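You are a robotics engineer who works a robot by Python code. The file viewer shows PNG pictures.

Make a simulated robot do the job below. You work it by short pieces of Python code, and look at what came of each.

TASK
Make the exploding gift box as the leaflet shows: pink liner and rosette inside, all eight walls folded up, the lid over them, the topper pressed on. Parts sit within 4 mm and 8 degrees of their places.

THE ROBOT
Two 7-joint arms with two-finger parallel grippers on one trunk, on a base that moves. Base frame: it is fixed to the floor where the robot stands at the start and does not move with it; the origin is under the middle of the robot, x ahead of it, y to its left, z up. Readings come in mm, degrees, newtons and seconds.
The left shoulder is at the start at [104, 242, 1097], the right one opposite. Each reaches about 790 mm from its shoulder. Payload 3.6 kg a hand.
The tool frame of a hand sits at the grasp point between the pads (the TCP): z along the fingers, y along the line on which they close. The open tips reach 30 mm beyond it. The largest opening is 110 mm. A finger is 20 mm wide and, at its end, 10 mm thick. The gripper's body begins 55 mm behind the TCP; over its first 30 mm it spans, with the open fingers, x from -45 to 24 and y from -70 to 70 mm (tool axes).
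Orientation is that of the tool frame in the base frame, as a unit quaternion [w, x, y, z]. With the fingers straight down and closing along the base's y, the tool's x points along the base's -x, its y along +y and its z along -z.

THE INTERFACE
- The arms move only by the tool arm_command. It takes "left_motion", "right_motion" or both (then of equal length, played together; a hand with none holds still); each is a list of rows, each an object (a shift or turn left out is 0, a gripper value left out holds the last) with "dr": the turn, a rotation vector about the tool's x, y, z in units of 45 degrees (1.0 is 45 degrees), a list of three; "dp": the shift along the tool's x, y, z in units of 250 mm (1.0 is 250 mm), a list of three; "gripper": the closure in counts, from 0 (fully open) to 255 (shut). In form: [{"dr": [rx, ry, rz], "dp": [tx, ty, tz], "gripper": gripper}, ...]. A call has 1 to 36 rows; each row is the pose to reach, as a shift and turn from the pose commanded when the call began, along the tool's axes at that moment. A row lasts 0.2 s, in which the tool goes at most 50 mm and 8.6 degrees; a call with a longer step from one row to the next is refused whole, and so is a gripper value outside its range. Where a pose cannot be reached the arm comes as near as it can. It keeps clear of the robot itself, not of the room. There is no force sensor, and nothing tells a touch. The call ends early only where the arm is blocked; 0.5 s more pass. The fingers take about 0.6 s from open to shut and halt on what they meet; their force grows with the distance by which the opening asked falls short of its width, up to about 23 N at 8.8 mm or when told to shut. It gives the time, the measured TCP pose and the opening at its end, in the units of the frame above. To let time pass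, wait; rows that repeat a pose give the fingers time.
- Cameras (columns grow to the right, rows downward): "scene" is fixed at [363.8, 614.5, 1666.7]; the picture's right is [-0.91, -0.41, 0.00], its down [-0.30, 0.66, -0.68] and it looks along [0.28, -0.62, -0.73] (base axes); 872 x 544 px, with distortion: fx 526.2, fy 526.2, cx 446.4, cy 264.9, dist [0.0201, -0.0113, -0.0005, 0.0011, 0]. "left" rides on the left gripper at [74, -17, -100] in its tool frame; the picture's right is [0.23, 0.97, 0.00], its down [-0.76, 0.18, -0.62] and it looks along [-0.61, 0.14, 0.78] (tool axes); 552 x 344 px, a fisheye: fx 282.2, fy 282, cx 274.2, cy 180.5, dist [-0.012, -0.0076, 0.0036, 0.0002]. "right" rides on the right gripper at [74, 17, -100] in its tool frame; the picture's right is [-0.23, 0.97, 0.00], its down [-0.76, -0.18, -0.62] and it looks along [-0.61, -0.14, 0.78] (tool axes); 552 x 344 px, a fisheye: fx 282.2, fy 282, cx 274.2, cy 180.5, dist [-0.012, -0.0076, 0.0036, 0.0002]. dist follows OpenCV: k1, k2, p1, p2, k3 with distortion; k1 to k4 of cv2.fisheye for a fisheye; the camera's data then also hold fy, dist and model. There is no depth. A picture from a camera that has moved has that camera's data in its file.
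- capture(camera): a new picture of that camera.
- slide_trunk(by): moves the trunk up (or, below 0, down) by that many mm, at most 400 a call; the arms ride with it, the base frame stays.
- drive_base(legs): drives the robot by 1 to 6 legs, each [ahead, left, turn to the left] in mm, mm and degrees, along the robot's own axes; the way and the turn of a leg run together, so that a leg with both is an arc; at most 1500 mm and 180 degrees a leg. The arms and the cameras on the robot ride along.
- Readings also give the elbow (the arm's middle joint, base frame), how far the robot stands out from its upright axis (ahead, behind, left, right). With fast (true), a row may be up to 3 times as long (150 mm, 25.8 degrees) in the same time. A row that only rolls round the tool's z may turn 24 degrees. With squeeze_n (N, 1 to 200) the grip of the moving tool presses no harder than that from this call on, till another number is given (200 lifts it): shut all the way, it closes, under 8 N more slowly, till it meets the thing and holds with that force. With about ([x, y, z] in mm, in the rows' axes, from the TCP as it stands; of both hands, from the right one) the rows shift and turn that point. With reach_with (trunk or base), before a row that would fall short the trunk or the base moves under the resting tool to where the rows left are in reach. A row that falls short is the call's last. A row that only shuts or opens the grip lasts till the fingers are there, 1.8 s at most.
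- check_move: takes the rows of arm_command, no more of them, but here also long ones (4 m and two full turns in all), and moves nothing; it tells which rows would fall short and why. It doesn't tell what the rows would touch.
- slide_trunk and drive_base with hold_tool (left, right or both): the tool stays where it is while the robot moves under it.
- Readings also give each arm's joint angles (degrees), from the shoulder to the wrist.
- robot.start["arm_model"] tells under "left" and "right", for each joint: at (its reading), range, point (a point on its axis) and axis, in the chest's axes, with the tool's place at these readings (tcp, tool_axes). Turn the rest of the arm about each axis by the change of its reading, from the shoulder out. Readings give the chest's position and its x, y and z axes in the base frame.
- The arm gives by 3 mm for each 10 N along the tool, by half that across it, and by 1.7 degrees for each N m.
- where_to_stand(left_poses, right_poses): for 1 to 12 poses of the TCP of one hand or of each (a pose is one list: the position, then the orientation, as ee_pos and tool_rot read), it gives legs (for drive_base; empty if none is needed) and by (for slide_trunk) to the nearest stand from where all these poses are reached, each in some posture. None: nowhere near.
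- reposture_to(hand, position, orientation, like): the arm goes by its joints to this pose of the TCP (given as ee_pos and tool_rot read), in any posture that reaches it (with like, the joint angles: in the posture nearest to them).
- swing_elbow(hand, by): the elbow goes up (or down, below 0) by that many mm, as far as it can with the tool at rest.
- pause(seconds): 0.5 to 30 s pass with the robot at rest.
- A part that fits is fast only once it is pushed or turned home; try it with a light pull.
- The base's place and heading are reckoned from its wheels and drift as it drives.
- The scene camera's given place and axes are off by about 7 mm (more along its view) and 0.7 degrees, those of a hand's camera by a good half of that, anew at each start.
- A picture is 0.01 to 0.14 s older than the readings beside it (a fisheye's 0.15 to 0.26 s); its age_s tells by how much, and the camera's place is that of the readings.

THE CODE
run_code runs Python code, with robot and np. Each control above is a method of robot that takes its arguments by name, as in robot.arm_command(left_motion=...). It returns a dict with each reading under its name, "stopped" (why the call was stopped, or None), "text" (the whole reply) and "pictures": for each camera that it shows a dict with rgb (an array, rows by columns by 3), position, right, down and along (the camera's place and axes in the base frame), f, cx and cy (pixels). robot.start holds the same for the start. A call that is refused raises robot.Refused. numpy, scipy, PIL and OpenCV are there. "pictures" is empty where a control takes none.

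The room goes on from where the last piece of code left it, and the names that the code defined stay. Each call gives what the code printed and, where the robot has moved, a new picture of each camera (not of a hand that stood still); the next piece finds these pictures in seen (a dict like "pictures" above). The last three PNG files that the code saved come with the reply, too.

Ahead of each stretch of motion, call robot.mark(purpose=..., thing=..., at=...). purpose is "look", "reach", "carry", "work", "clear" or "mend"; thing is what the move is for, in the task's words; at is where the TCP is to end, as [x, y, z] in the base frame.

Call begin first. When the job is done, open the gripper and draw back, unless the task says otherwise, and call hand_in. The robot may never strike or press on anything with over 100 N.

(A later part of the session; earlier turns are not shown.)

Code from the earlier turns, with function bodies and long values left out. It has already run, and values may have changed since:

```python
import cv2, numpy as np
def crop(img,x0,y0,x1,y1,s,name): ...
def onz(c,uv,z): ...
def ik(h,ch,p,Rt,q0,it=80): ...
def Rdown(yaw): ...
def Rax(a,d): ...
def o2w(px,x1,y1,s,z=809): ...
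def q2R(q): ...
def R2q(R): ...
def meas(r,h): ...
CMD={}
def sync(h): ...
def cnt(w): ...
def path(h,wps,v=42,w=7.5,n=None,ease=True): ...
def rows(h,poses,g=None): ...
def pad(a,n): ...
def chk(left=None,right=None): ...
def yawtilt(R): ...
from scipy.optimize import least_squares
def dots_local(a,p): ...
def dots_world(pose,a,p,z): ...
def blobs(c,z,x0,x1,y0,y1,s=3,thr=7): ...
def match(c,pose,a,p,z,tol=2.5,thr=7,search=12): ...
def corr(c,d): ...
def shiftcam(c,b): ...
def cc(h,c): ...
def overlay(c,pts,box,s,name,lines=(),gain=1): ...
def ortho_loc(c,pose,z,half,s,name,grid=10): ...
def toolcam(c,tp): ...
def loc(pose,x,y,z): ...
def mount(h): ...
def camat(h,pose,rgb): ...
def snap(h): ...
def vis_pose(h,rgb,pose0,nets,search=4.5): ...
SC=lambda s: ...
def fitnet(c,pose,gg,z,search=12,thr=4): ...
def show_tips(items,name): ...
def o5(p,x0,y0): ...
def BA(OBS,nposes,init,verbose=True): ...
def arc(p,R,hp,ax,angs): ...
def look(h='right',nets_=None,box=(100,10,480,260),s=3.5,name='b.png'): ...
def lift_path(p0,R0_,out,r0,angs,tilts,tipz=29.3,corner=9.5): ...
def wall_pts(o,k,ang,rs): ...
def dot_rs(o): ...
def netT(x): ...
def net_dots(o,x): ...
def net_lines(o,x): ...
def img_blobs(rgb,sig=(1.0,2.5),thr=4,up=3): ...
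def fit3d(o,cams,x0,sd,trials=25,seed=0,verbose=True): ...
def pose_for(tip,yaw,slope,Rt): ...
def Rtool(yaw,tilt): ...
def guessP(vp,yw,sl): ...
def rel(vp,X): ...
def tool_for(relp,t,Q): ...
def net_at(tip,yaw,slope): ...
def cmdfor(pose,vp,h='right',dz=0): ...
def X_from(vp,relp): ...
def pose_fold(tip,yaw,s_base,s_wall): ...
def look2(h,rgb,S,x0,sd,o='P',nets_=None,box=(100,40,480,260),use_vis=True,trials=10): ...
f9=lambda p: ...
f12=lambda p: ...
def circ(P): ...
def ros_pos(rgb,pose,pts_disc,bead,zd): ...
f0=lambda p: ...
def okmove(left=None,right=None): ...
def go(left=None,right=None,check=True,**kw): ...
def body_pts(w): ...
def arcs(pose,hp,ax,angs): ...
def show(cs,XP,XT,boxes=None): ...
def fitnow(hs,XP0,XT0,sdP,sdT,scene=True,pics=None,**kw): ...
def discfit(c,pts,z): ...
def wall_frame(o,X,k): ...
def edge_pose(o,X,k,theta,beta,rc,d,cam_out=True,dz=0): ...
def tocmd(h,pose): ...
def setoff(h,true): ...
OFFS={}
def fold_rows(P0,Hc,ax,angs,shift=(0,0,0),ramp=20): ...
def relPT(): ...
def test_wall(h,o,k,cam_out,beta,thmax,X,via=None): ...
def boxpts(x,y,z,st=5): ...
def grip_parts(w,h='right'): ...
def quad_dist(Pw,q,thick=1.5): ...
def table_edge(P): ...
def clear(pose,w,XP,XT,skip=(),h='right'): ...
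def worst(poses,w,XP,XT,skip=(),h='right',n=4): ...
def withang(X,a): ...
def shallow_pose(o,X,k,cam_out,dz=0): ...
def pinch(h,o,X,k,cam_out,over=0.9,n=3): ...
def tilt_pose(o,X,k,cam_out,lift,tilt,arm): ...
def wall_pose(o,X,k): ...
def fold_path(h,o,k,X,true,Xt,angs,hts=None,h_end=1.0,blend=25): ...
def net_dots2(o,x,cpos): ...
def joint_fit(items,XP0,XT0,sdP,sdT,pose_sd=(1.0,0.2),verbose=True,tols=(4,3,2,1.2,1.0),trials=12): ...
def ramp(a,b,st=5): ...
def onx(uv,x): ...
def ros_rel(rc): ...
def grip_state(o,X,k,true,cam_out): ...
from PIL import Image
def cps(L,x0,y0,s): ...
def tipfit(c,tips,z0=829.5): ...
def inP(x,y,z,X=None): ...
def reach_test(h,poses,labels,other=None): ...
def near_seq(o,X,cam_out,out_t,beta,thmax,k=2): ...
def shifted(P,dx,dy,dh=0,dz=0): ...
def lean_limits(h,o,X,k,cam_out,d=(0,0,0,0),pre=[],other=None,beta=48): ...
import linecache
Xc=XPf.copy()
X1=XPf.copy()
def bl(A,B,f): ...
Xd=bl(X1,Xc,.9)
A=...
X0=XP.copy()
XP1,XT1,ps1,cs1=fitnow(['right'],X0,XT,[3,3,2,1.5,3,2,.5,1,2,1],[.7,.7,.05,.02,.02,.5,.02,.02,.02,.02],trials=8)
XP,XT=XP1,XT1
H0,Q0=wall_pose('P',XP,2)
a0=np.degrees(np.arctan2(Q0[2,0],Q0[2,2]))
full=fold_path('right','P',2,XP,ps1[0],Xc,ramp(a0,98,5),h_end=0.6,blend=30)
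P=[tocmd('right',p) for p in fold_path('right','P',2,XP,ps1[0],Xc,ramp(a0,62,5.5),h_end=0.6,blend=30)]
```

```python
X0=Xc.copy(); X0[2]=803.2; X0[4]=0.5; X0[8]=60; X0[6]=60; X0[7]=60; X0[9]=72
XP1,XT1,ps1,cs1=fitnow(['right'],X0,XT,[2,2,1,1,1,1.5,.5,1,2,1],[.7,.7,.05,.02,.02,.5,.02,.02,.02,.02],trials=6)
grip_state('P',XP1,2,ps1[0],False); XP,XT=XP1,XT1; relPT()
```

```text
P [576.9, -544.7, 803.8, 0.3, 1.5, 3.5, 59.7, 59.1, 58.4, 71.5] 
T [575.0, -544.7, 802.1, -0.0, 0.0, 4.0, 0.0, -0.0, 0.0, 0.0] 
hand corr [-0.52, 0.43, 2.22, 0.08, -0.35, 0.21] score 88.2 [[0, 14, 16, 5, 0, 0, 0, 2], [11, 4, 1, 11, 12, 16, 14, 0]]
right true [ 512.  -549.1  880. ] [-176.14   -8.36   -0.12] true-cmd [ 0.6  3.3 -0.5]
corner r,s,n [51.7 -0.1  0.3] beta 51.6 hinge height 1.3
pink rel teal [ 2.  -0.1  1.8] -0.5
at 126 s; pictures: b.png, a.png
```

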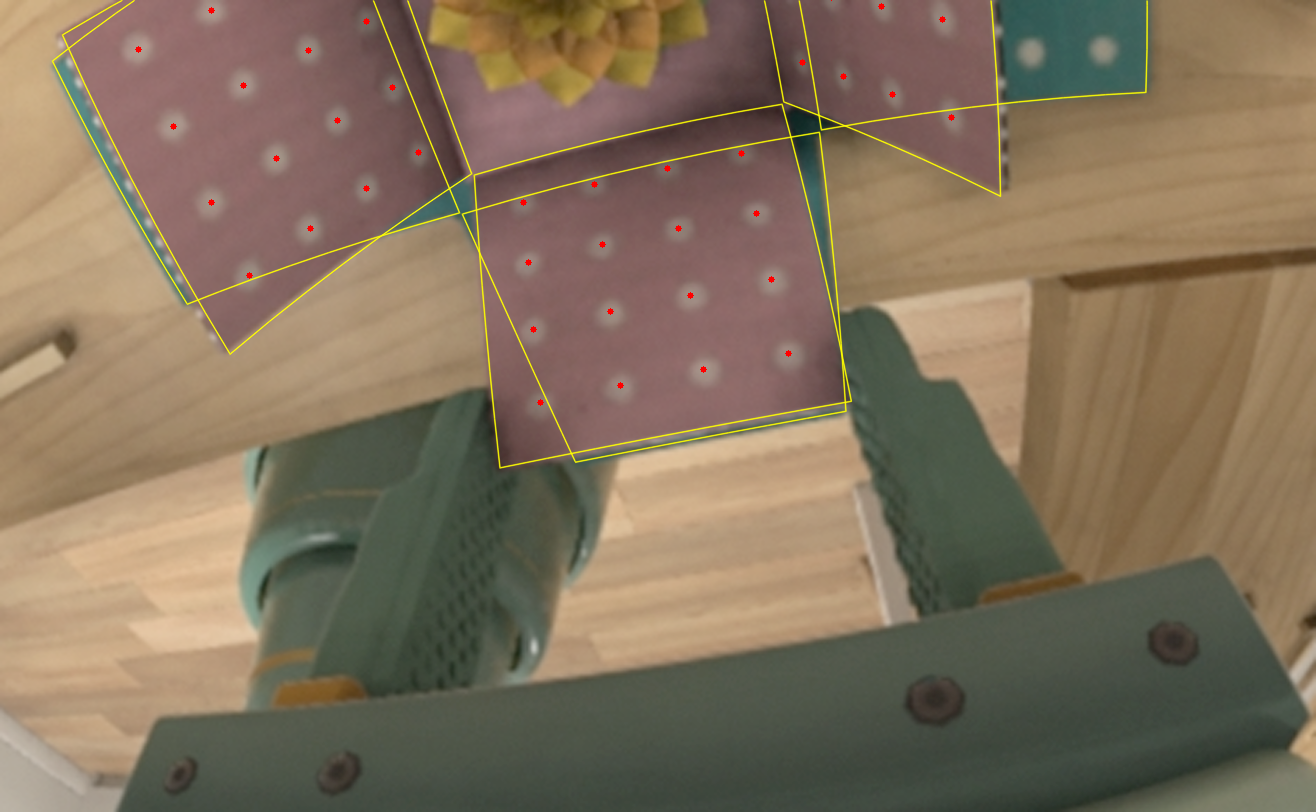

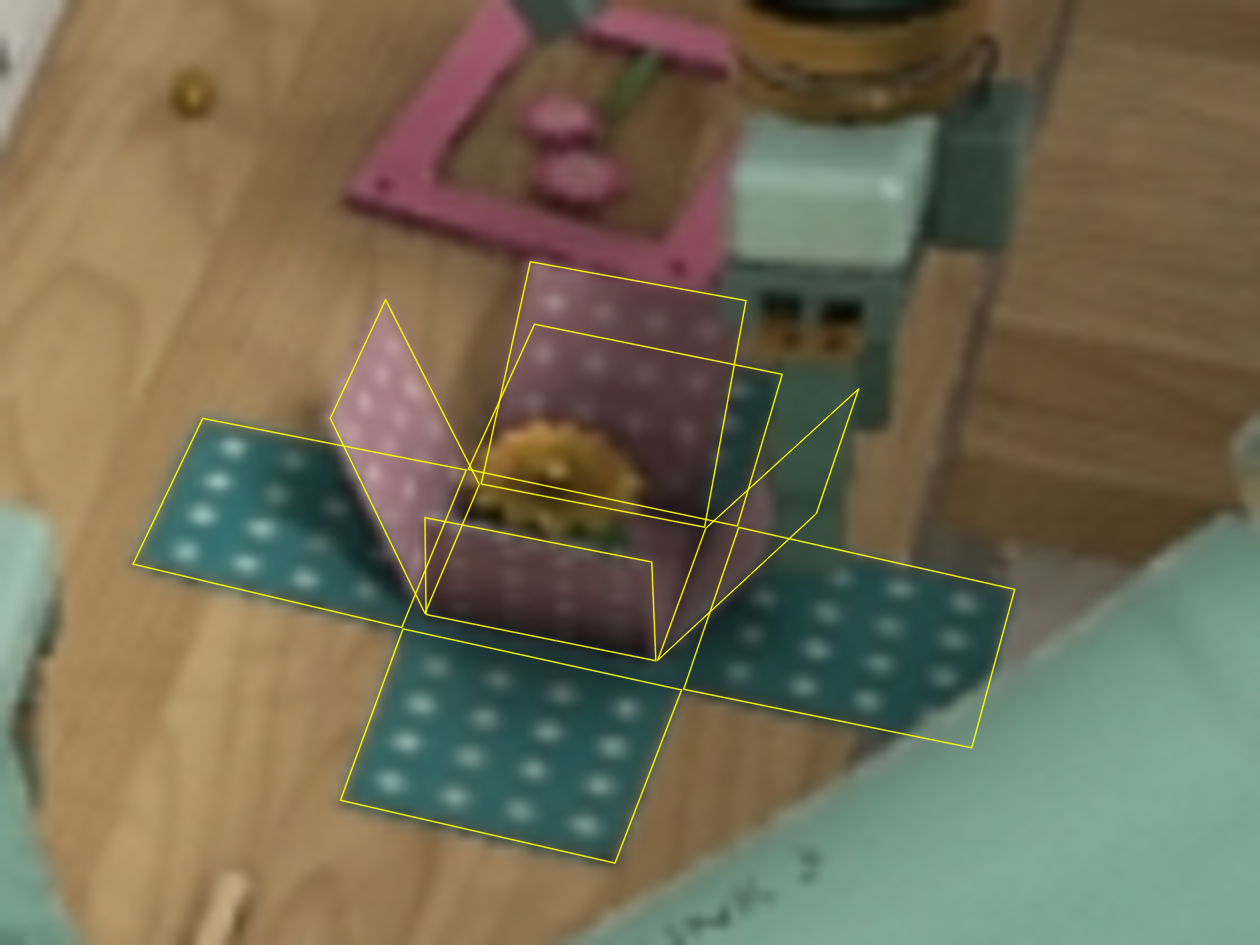

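```python
c=cs1[0]
tips=cps([(432,38),(487,90),(568,106),(648,86),(706,36)],40,0,2.8)
D=onz(c,tips,830.6)[:,:2]; s=least_squares(lambda x:np.linalg.norm(D-x,axis=1)-27.1,XP[:2]); print(s.fun.round(1)); ros_rel(s.x)
ros_rel(onz(cs1[1],cps([(555,468)],490,110,9),837)[0])
crop(seen['right']['rgb'],170,0,350,80,7,'c.png'); crop(seen['scene']['rgb'],520,130,590,195,16,'a.png')
```

```text
[-0.5  0.4  0.  -0.  -0.2]
rosette rel pink [ 8.8 -1.6]
rosette rel pink [ 8.8 -1.5]
at 126 s; pictures: c.png, a.png
```

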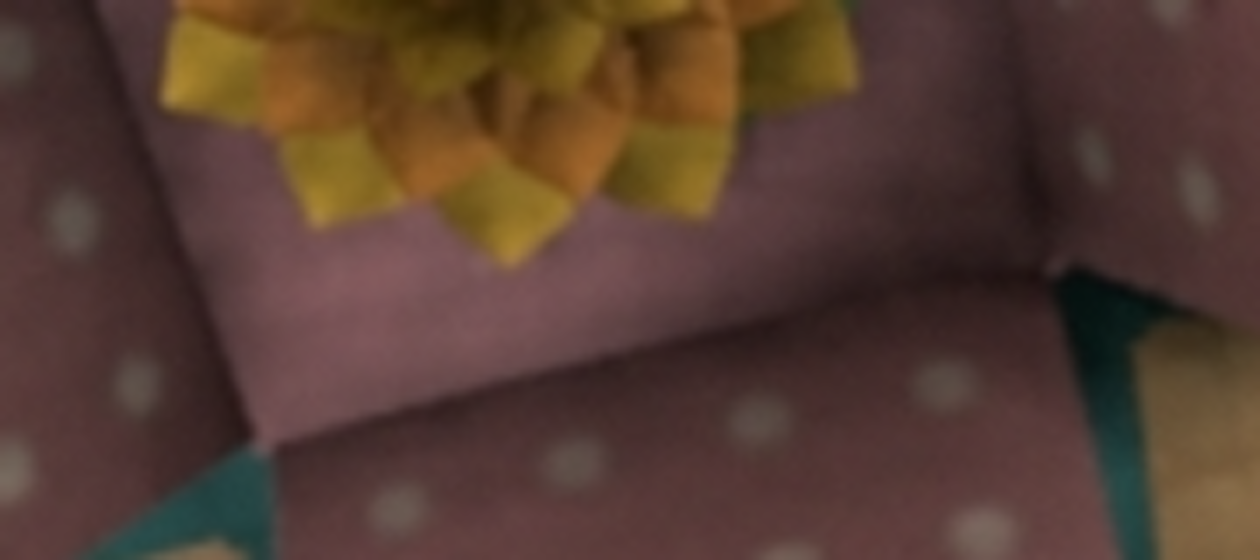

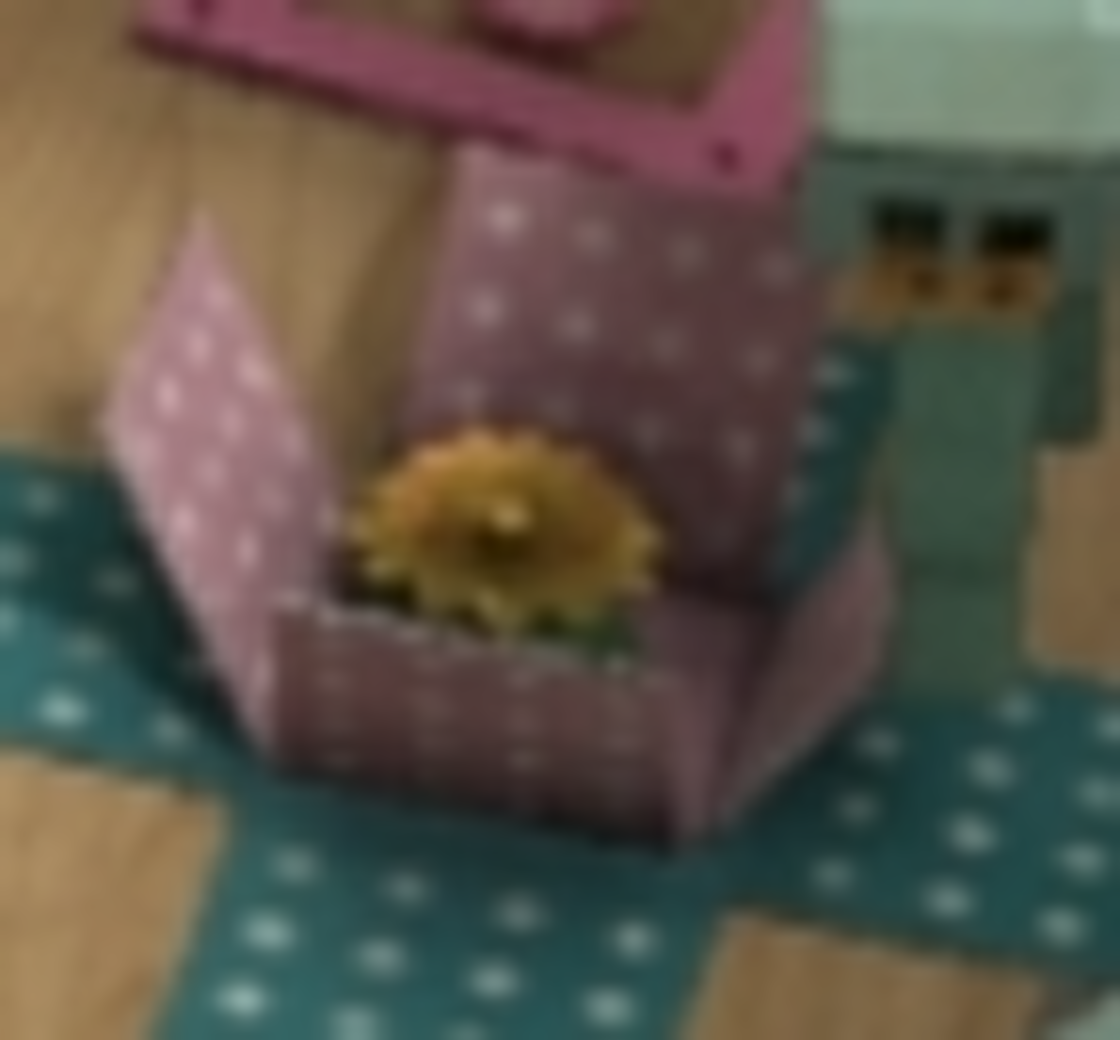

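```python
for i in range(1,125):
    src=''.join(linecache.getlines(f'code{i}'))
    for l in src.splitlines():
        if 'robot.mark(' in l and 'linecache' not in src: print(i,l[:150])
im=robot.start['pictures']['scene']['rgb'] if 'scene' in robot.start['pictures'] else seen['scene']['rgb']
acc=np.mean([snap('scene')['rgb'].astype(np.float32) for _ in range(6)],0)
src=np.float32([[62,408],[263,204],[356,322],[224,524]]); dst=np.float32([[0,0],[1500,0],[1500,1000],[0,1000]])
Image.fromarray(np.clip(cv2.warpPerspective(acc,cv2.getPerspectiveTransform(src,dst),(1500,1000),flags=cv2.INTER_CUBIC),0,255).astype(np.uint8)).save('a.png')
```

```text
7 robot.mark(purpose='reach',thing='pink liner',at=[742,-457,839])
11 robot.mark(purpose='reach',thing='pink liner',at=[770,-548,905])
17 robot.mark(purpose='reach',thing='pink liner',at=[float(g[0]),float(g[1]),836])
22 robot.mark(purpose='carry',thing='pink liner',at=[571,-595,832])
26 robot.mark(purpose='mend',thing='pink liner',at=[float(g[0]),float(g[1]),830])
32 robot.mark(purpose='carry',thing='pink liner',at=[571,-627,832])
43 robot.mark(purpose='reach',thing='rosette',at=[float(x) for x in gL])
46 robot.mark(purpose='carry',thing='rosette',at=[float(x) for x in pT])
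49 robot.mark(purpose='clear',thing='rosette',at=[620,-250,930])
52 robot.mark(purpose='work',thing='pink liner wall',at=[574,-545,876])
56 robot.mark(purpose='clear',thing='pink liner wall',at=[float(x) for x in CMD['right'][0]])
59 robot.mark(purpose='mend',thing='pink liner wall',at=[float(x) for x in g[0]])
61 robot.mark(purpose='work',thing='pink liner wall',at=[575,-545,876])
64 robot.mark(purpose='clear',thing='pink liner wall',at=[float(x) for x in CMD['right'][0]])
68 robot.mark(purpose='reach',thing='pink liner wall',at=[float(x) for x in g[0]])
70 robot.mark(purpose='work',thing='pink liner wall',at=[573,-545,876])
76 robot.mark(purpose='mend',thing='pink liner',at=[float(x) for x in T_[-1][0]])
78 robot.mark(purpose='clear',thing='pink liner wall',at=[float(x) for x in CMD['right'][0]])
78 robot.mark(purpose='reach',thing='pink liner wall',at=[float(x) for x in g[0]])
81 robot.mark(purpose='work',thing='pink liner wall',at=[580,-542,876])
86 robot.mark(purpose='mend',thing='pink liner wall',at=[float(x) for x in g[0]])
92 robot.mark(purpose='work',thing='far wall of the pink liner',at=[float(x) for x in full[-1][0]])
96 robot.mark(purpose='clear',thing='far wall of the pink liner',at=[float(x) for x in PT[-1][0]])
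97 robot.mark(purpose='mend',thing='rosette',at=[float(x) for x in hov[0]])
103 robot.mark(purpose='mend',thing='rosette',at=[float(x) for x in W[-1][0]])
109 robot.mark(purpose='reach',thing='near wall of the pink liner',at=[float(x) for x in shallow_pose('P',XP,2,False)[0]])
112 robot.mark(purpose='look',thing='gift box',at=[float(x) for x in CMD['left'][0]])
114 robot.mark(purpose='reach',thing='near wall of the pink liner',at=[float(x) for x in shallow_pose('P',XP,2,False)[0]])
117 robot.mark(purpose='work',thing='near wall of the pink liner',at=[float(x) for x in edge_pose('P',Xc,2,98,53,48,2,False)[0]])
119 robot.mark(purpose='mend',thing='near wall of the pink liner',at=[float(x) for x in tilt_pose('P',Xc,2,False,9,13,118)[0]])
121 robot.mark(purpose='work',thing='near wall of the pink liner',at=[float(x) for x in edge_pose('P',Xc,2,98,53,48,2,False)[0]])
at 126 s; pictures: a.png
```

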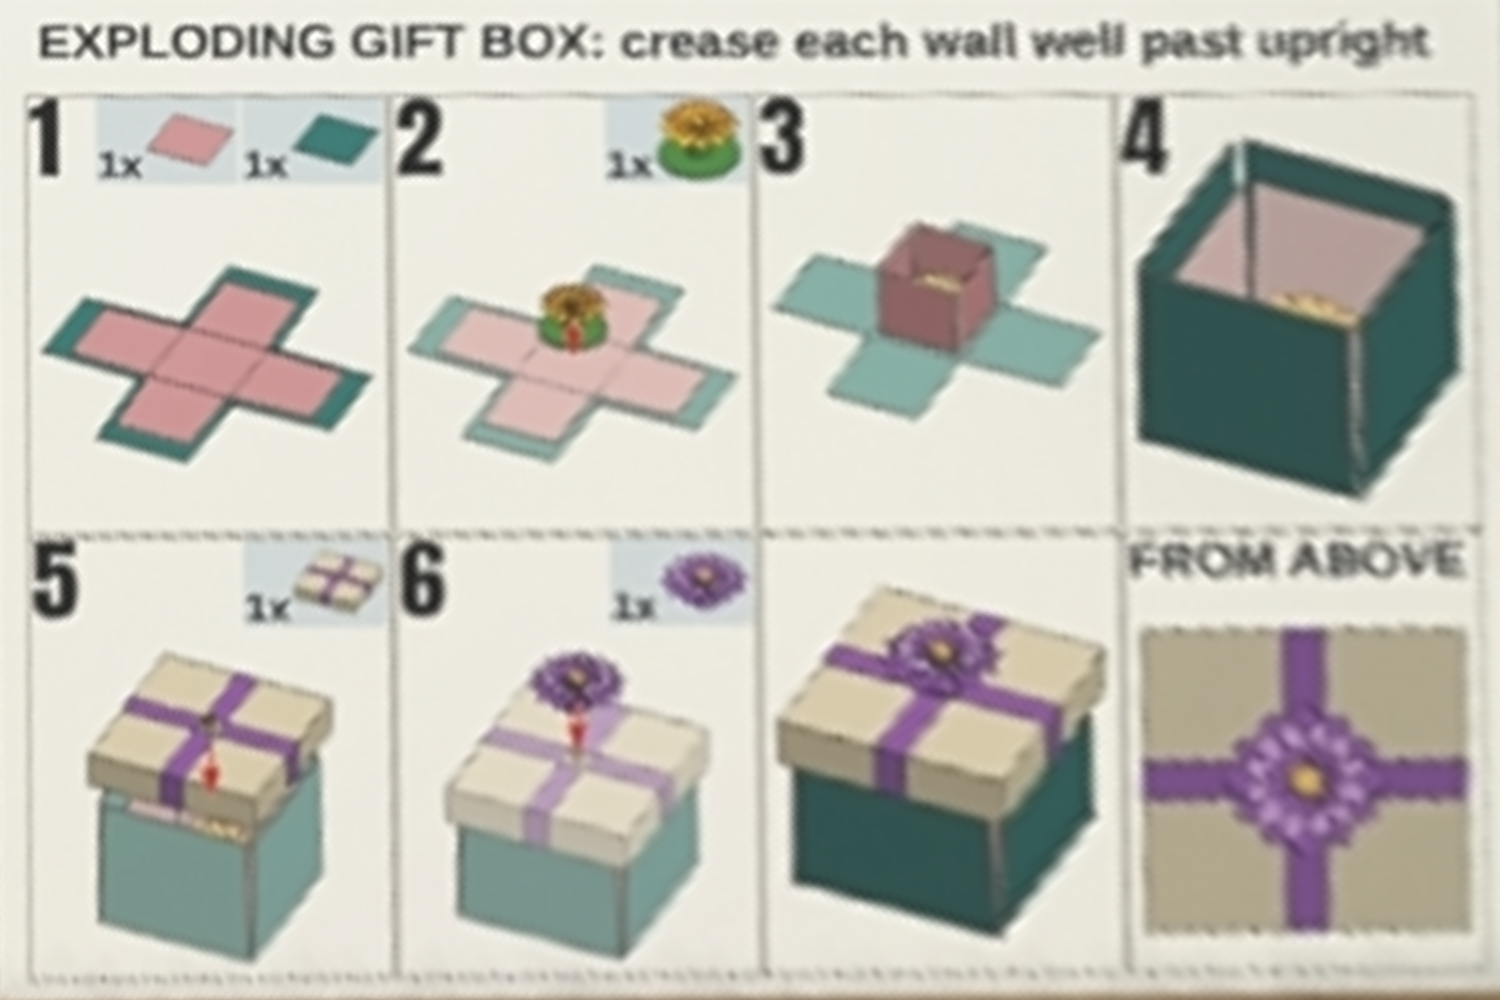

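```python
setoff('right',ps1[0]); OFFS['right']=np.array([0.7,3.0,-1.4])
true=(CMD['right'][0]+OFFS['right'],ps1[0][1]); XPa=XP.copy(); XPa[2]-=0.3
Xc[:2]=XT[:2]+[0.4,0]; Xc[5]=XT[5]
H0,Q0=wall_pose('P',XPa,2); a0=np.degrees(np.arctan2(Q0[2,0],Q0[2,2])); print(a0)
PT=fold_path('right','P',2,XPa,true,Xc,ramp(a0,99,4.5),h_end=0.6,blend=25)
print(worst(PT,63.2,Xc,XT,skip=[('P',2)]))
r=go(right=[tocmd('right',p) for p in PT])
```

```text
off right [ 0.6  3.3 -0.5] [ 0.   -0.3   0.09]
59.932358918783024
[('finger-P3', (8.5, 11)), ('finger-P1', (19.2, 11)), ('finger-ros', (22.0, 11)), ('body-P3', (35.2, 11))]
right t 129.0 pos [ 564.2 -546.8  880.3] err [ 0.6  2.1 -2.5] rot err [ 0.   0.1 -0.1] w 63.1 q [71.4, -12.8, -88.2, 9.0, 146.4, -155.2, -112.6] elb [439.6, -533.2, 1123.0]
at 129 s; pictures: scene, right
```

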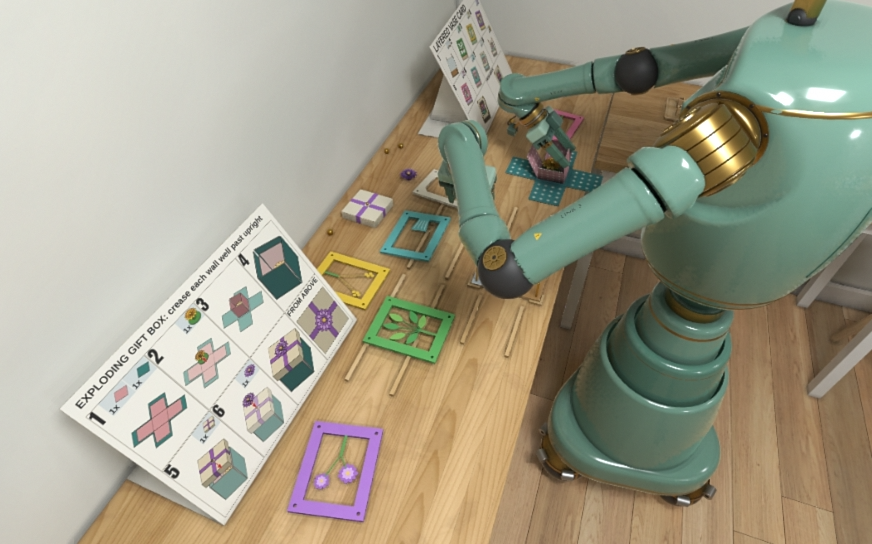

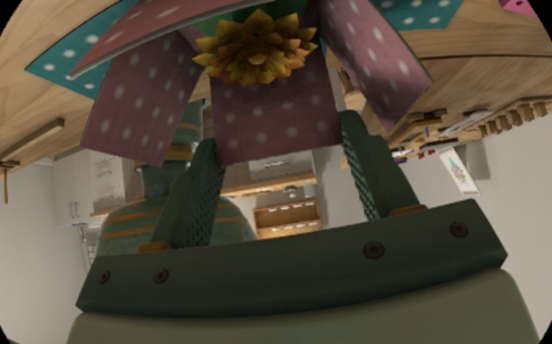

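```python
X0=XP.copy(); X0[8]=97; X0[0]-=1.3
XP1,XT1,ps1,cs1=fitnow(['right'],X0,XT,[2,2,1,1,1,1.5,1,1,2,1],[.7,.7,.05,.02,.02,.5,.02,.02,.02,.02],trials=6)
grip_state('P',XP1,2,ps1[0],False); XP,XT=XP1,XT1; relPT()
```

```text
P [576.0, -545.2, 803.0, -0.2, 1.3, 4.1, 58.7, 59.0, 98.6, 71.2] 
T [573.6, -544.0, 802.1, -0.0, 0.0, 3.8, 0.0, -0.0, 0.0, 0.0] 
hand corr [1.55, 0.1, 0.21, -0.13, -0.17, 0.01] score 81.8 [[3, 15, 11, 12, 0, 4, 0, 4], [5, 3, 2, 0, 12, 16, 15, 1]]
right true [ 565.  -545.9  881.5] [-176.02  -47.49   -2.77] true-cmd [ 1.4  3.  -1.3]
corner r,s,n [51.6 -0.  -0.7] beta 52.2 hinge height 0.3
pink rel teal [ 2.3 -1.3  1. ] 0.3
at 129 s; pictures: b.png, a.png
```

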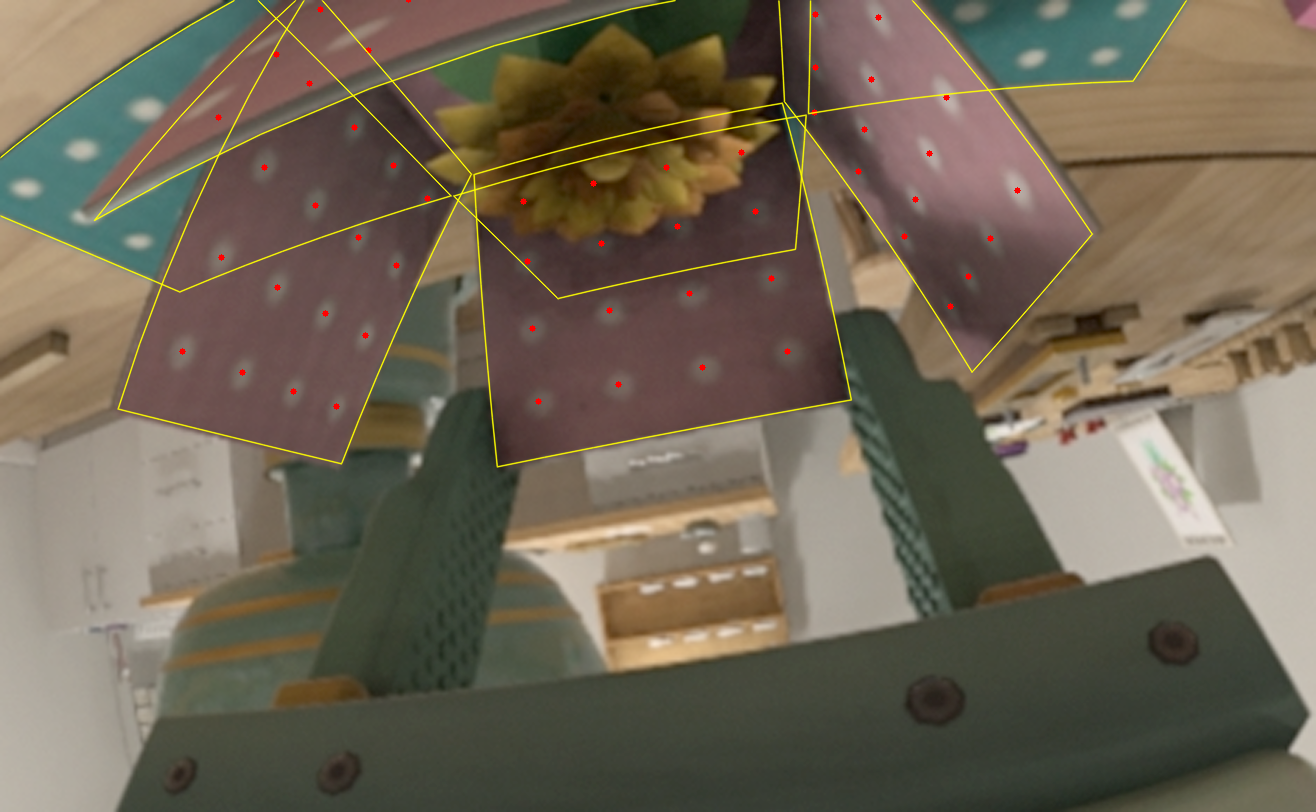

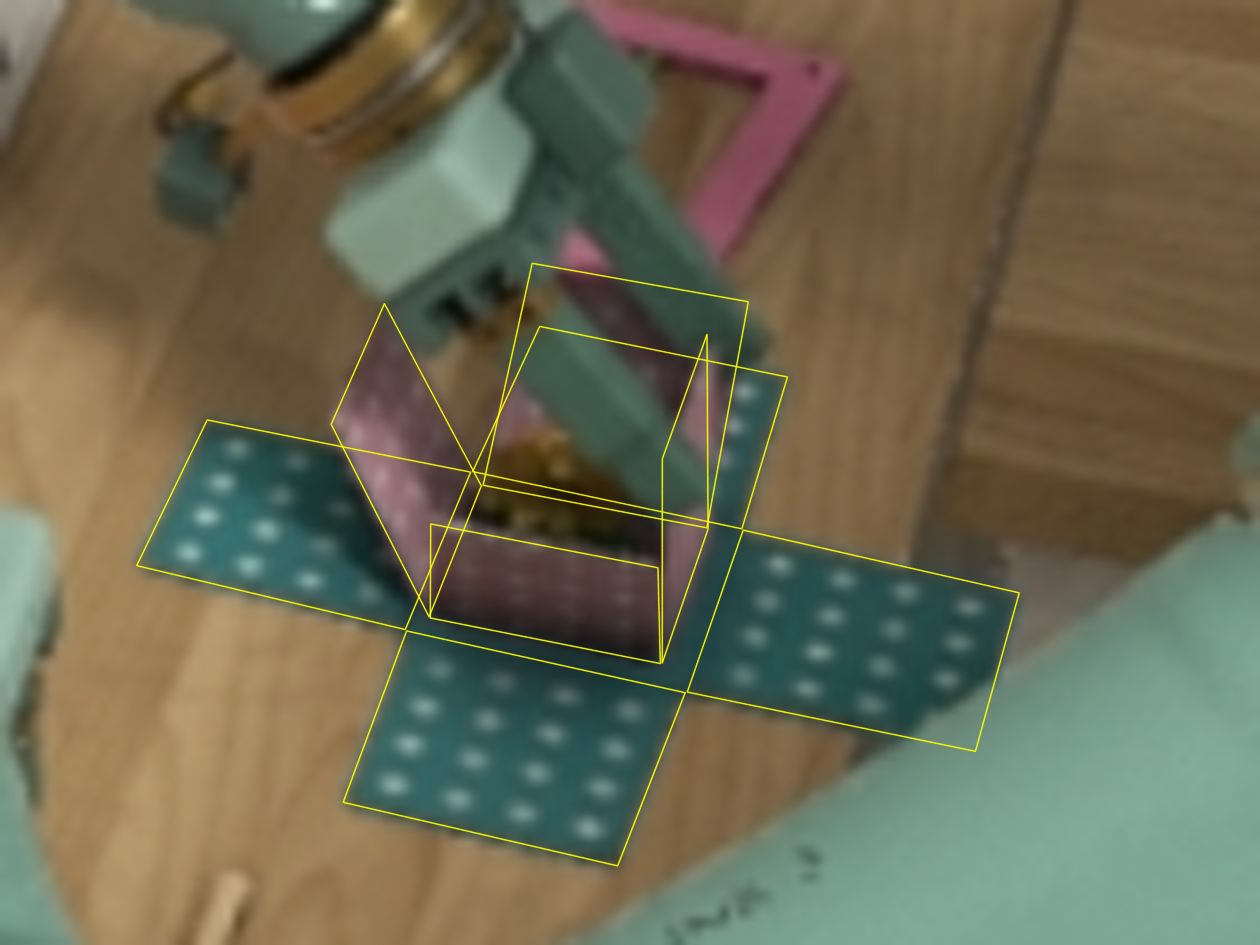

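```python
setoff('right',ps1[0]); G=(XP.copy(),ps1[0])
H0,Q0=wall_pose('P',XP,2); a0=np.degrees(np.arctan2(Q0[2,0],Q0[2,2])); print(a0)
Xs=XP.copy(); Xc=XP.copy(); Xc[:2]=XT[:2]; Xc[5]=XT[5]
angs=ramp(a0,59.5,6)
A=fold_path('right','P',2,XP,ps1[0],Xs,angs,h_end=1.2,blend=38)
def held(X,a,h): return fold_path('right','P',2,G[0],G[1],X,[a],h_end=h,blend=1e-3)[0]
A+=[held(bl(Xs,Xc,.5),59.5,1.5),held(Xc,59.5,1.5),held(Xc,61,0.5),held(Xc,63,-0.4),held(Xc,63,-0.4)]
print(len(A))
robot.mark(purpose='mend',thing='pink liner',at=[float(x) for x in A[-1][0]])
r=go(right=[tocmd('right',p) for p in A])
```

```text
off right [ 1.4  3.  -1.3] [-0.12 -0.11 -0.08]
99.85993727390093
15
right t 132.4 pos [ 510.9 -549.1  878.2] err [ 0.9  2.2 -2.4] rot err [ 0.3 -0.1 -0.1] w 63.1 q [55.4, 29.0, -70.0, 98.5, 107.6, -125.6, -94.9] elb [319.7, -732.5, 1069.4]
at 132 s; pictures: scene, right
```

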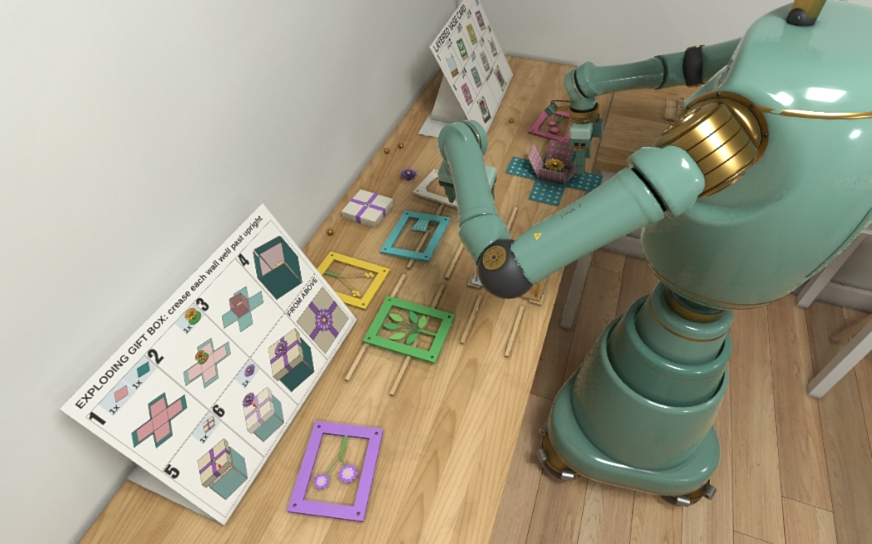

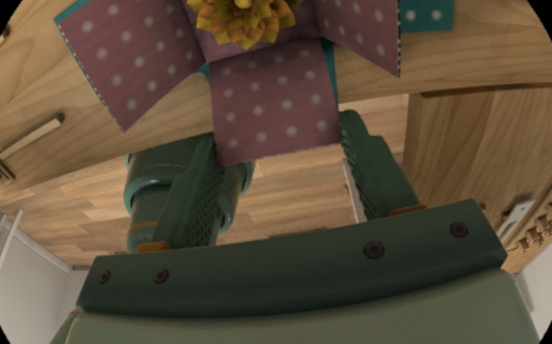

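```python
X0=Xc.copy(); X0[8]=63; X0[2:5]=[803,0,0]
XP1,XT1,ps1,cs1=fitnow(['right'],X0,XT,[2,2,1,1,1,1.5,1,1,2,1],[1.2,1.2,.05,.02,.02,.7,.02,.02,.02,.02],trials=6)
grip_state('P',XP1,2,ps1[0],False); XP,XT=XP1,XT1; relPT()
```

```text
P [573.0, -542.9, 803.6, 0.6, -0.2, 4.0, 58.3, 58.9, 63.0, 71.5] 
T [574.0, -544.3, 802.1, -0.0, 0.0, 3.8, 0.0, -0.0, 0.0, 0.0] 
hand corr [0.82, 0.36, 1.37, -0.14, 0.14, 0.29] score 92.3 [[0, 14, 16, 7, 0, 0, 0, 2], [13, 4, 2, 11, 12, 16, 14, 0]]
right true [ 511.  -547.9  880.6] [-175.76  -10.93   -0.12] true-cmd [ 1.   3.4 -0. ]
corner r,s,n [52.4 -0.2 -0.1] beta 51.9 hinge height 0.0
pink rel teal [-0.9  1.5  1.6] 0.2
at 132 s; pictures: b.png, a.png
```

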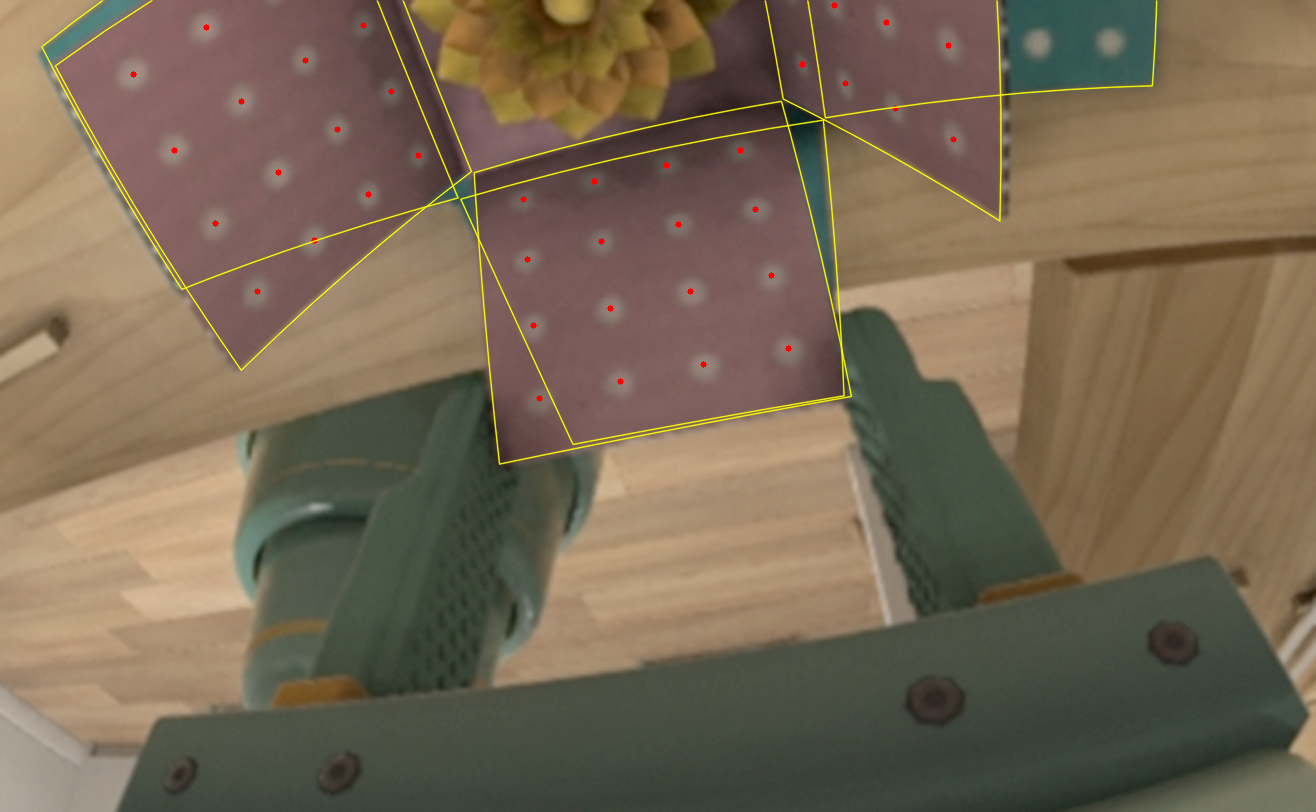

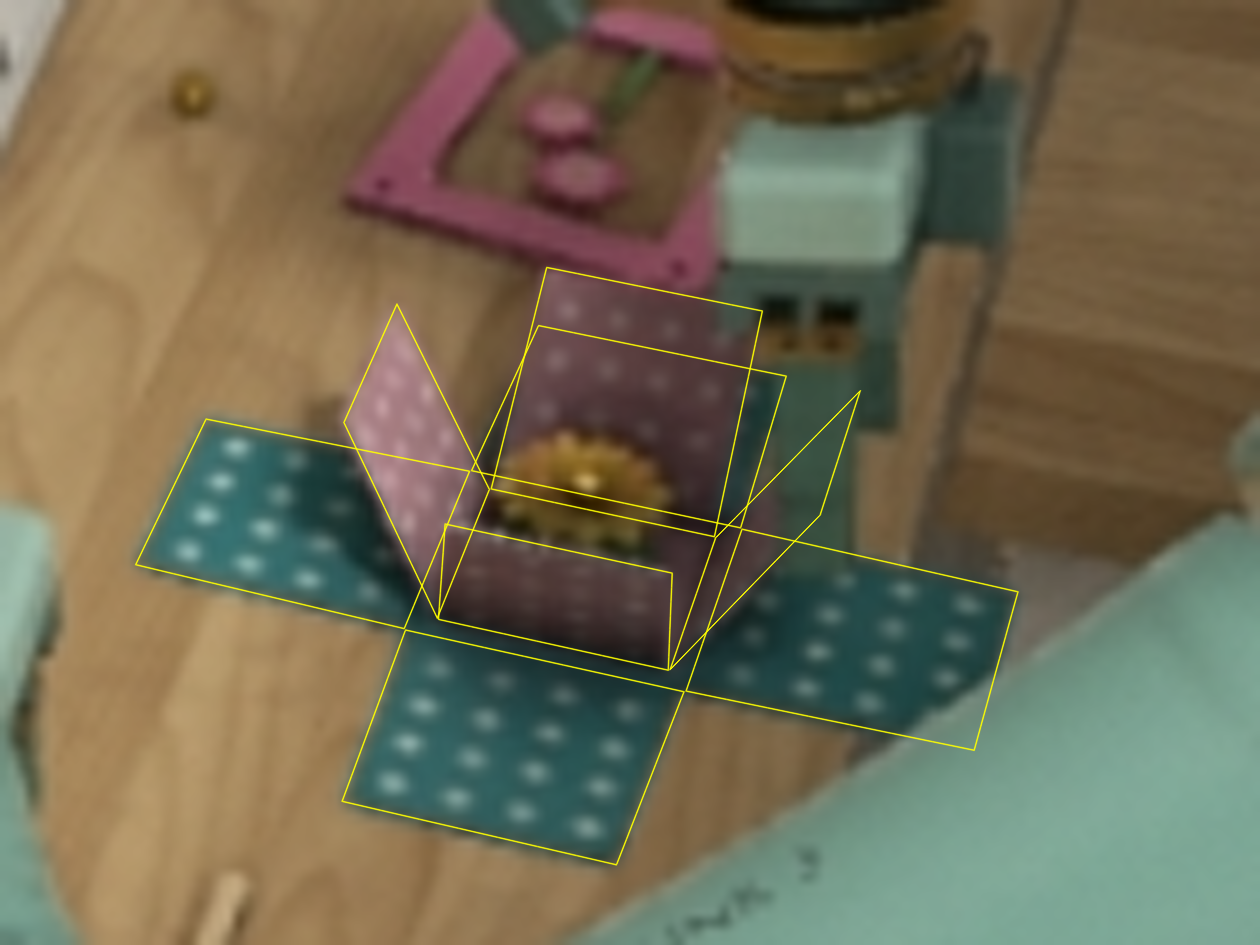

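```python
c=cs1[0]
tips=cps([(412,18),(440,78),(495,122),(577,139),(658,118),(714,68)],40,0,2.8)
D=onz(c,tips,829.7)[:,:2]; s=least_squares(lambda x:np.linalg.norm(D-x,axis=1)-27.1,XP[:2]); print(s.fun.round(1)); rr_=ros_rel(s.x)
ros_rel(onz(cs1[1],cps([(586,482)],490,110,9),836.3)[0])
ros_rel(onz(c,cps([(568,3)],40,0,2.8),835)[0])
```

```text
[ 0.  -0.1  0.  -0.   0.  -0. ]
rosette rel pink [ 3. -1.]
rosette rel pink [ 2.8 -1. ]
rosette rel pink [ 3.  -0.7]
at 132 s; pictures: none, as the robot has not moved
```

```python
setoff('right',ps1[0]); G=(XP.copy(),ps1[0]); Xs=XP.copy(); Xc=XP.copy(); Xc[:2]=XT[:2]+[-0.3,0.3]
A=[held(bl(Xs,Xc,.3),59.5,0.9),held(Xc,59.5,0.9),held(Xc,62.5,-0.2),held(Xc,63,-0.4),held(Xc,63,-0.4)]
r=go(right=[tocmd('right',p) for p in A],gr=[None,None,None,None,cnt(75)])
```

```text
off right [ 1.   3.4 -0. ] [0.15 0.06 0.23]
right t 133.7 pos [ 514.1 -549.6  878.2] err [ 3.1  2.  -2. ] rot err [-0.   0.  -0.1] w 75.1 q [56.1, 28.5, -70.8, 98.0, 107.7, -126.2, -94.2] elb [324.3, -734.8, 1071.0]
at 134 s; pictures: scene, right
```

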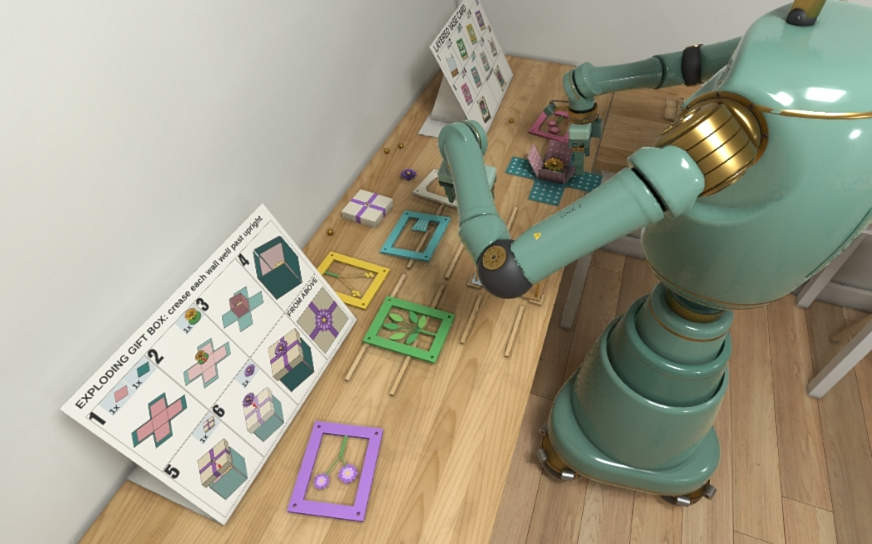

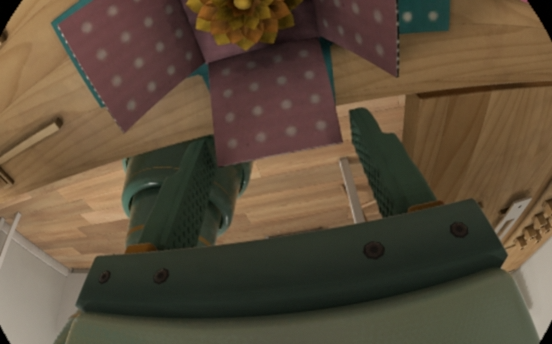

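```python
X0=Xc.copy(); X0[8]=63; X0[2:5]=[803.2,0,0]
XP1,XT1,ps1,cs1=fitnow(['right'],X0,XT,[2,2,.3,.3,.3,1.5,1,1,2,1],[1.2,1.2,.05,.02,.02,.7,.02,.02,.02,.02],trials=6)
XP,XT=XP1,XT1; relPT()
```

```text
P [574.7, -544.1, 803.1, 0.0, -0.2, 4.0, 58.5, 59.0, 62.9, 71.6] 
T [574.7, -544.5, 802.1, -0.0, -0.0, 3.7, 0.0, -0.0, 0.0, 0.0] 
hand corr [-0.12, 0.36, 1.4, -0.17, 0.14, 0.34] score 92.0 [[0, 14, 16, 7, 0, 0, 0, 2], [13, 3, 1, 10, 12, 16, 14, 0]]
right true [ 513.3 -548.4  880.6] [-175.73  -11.24   -1.07] true-cmd [2.3 3.2 0.4]
pink rel teal [0.  0.4 1. ] 0.3
at 134 s; pictures: b.png, a.png
```

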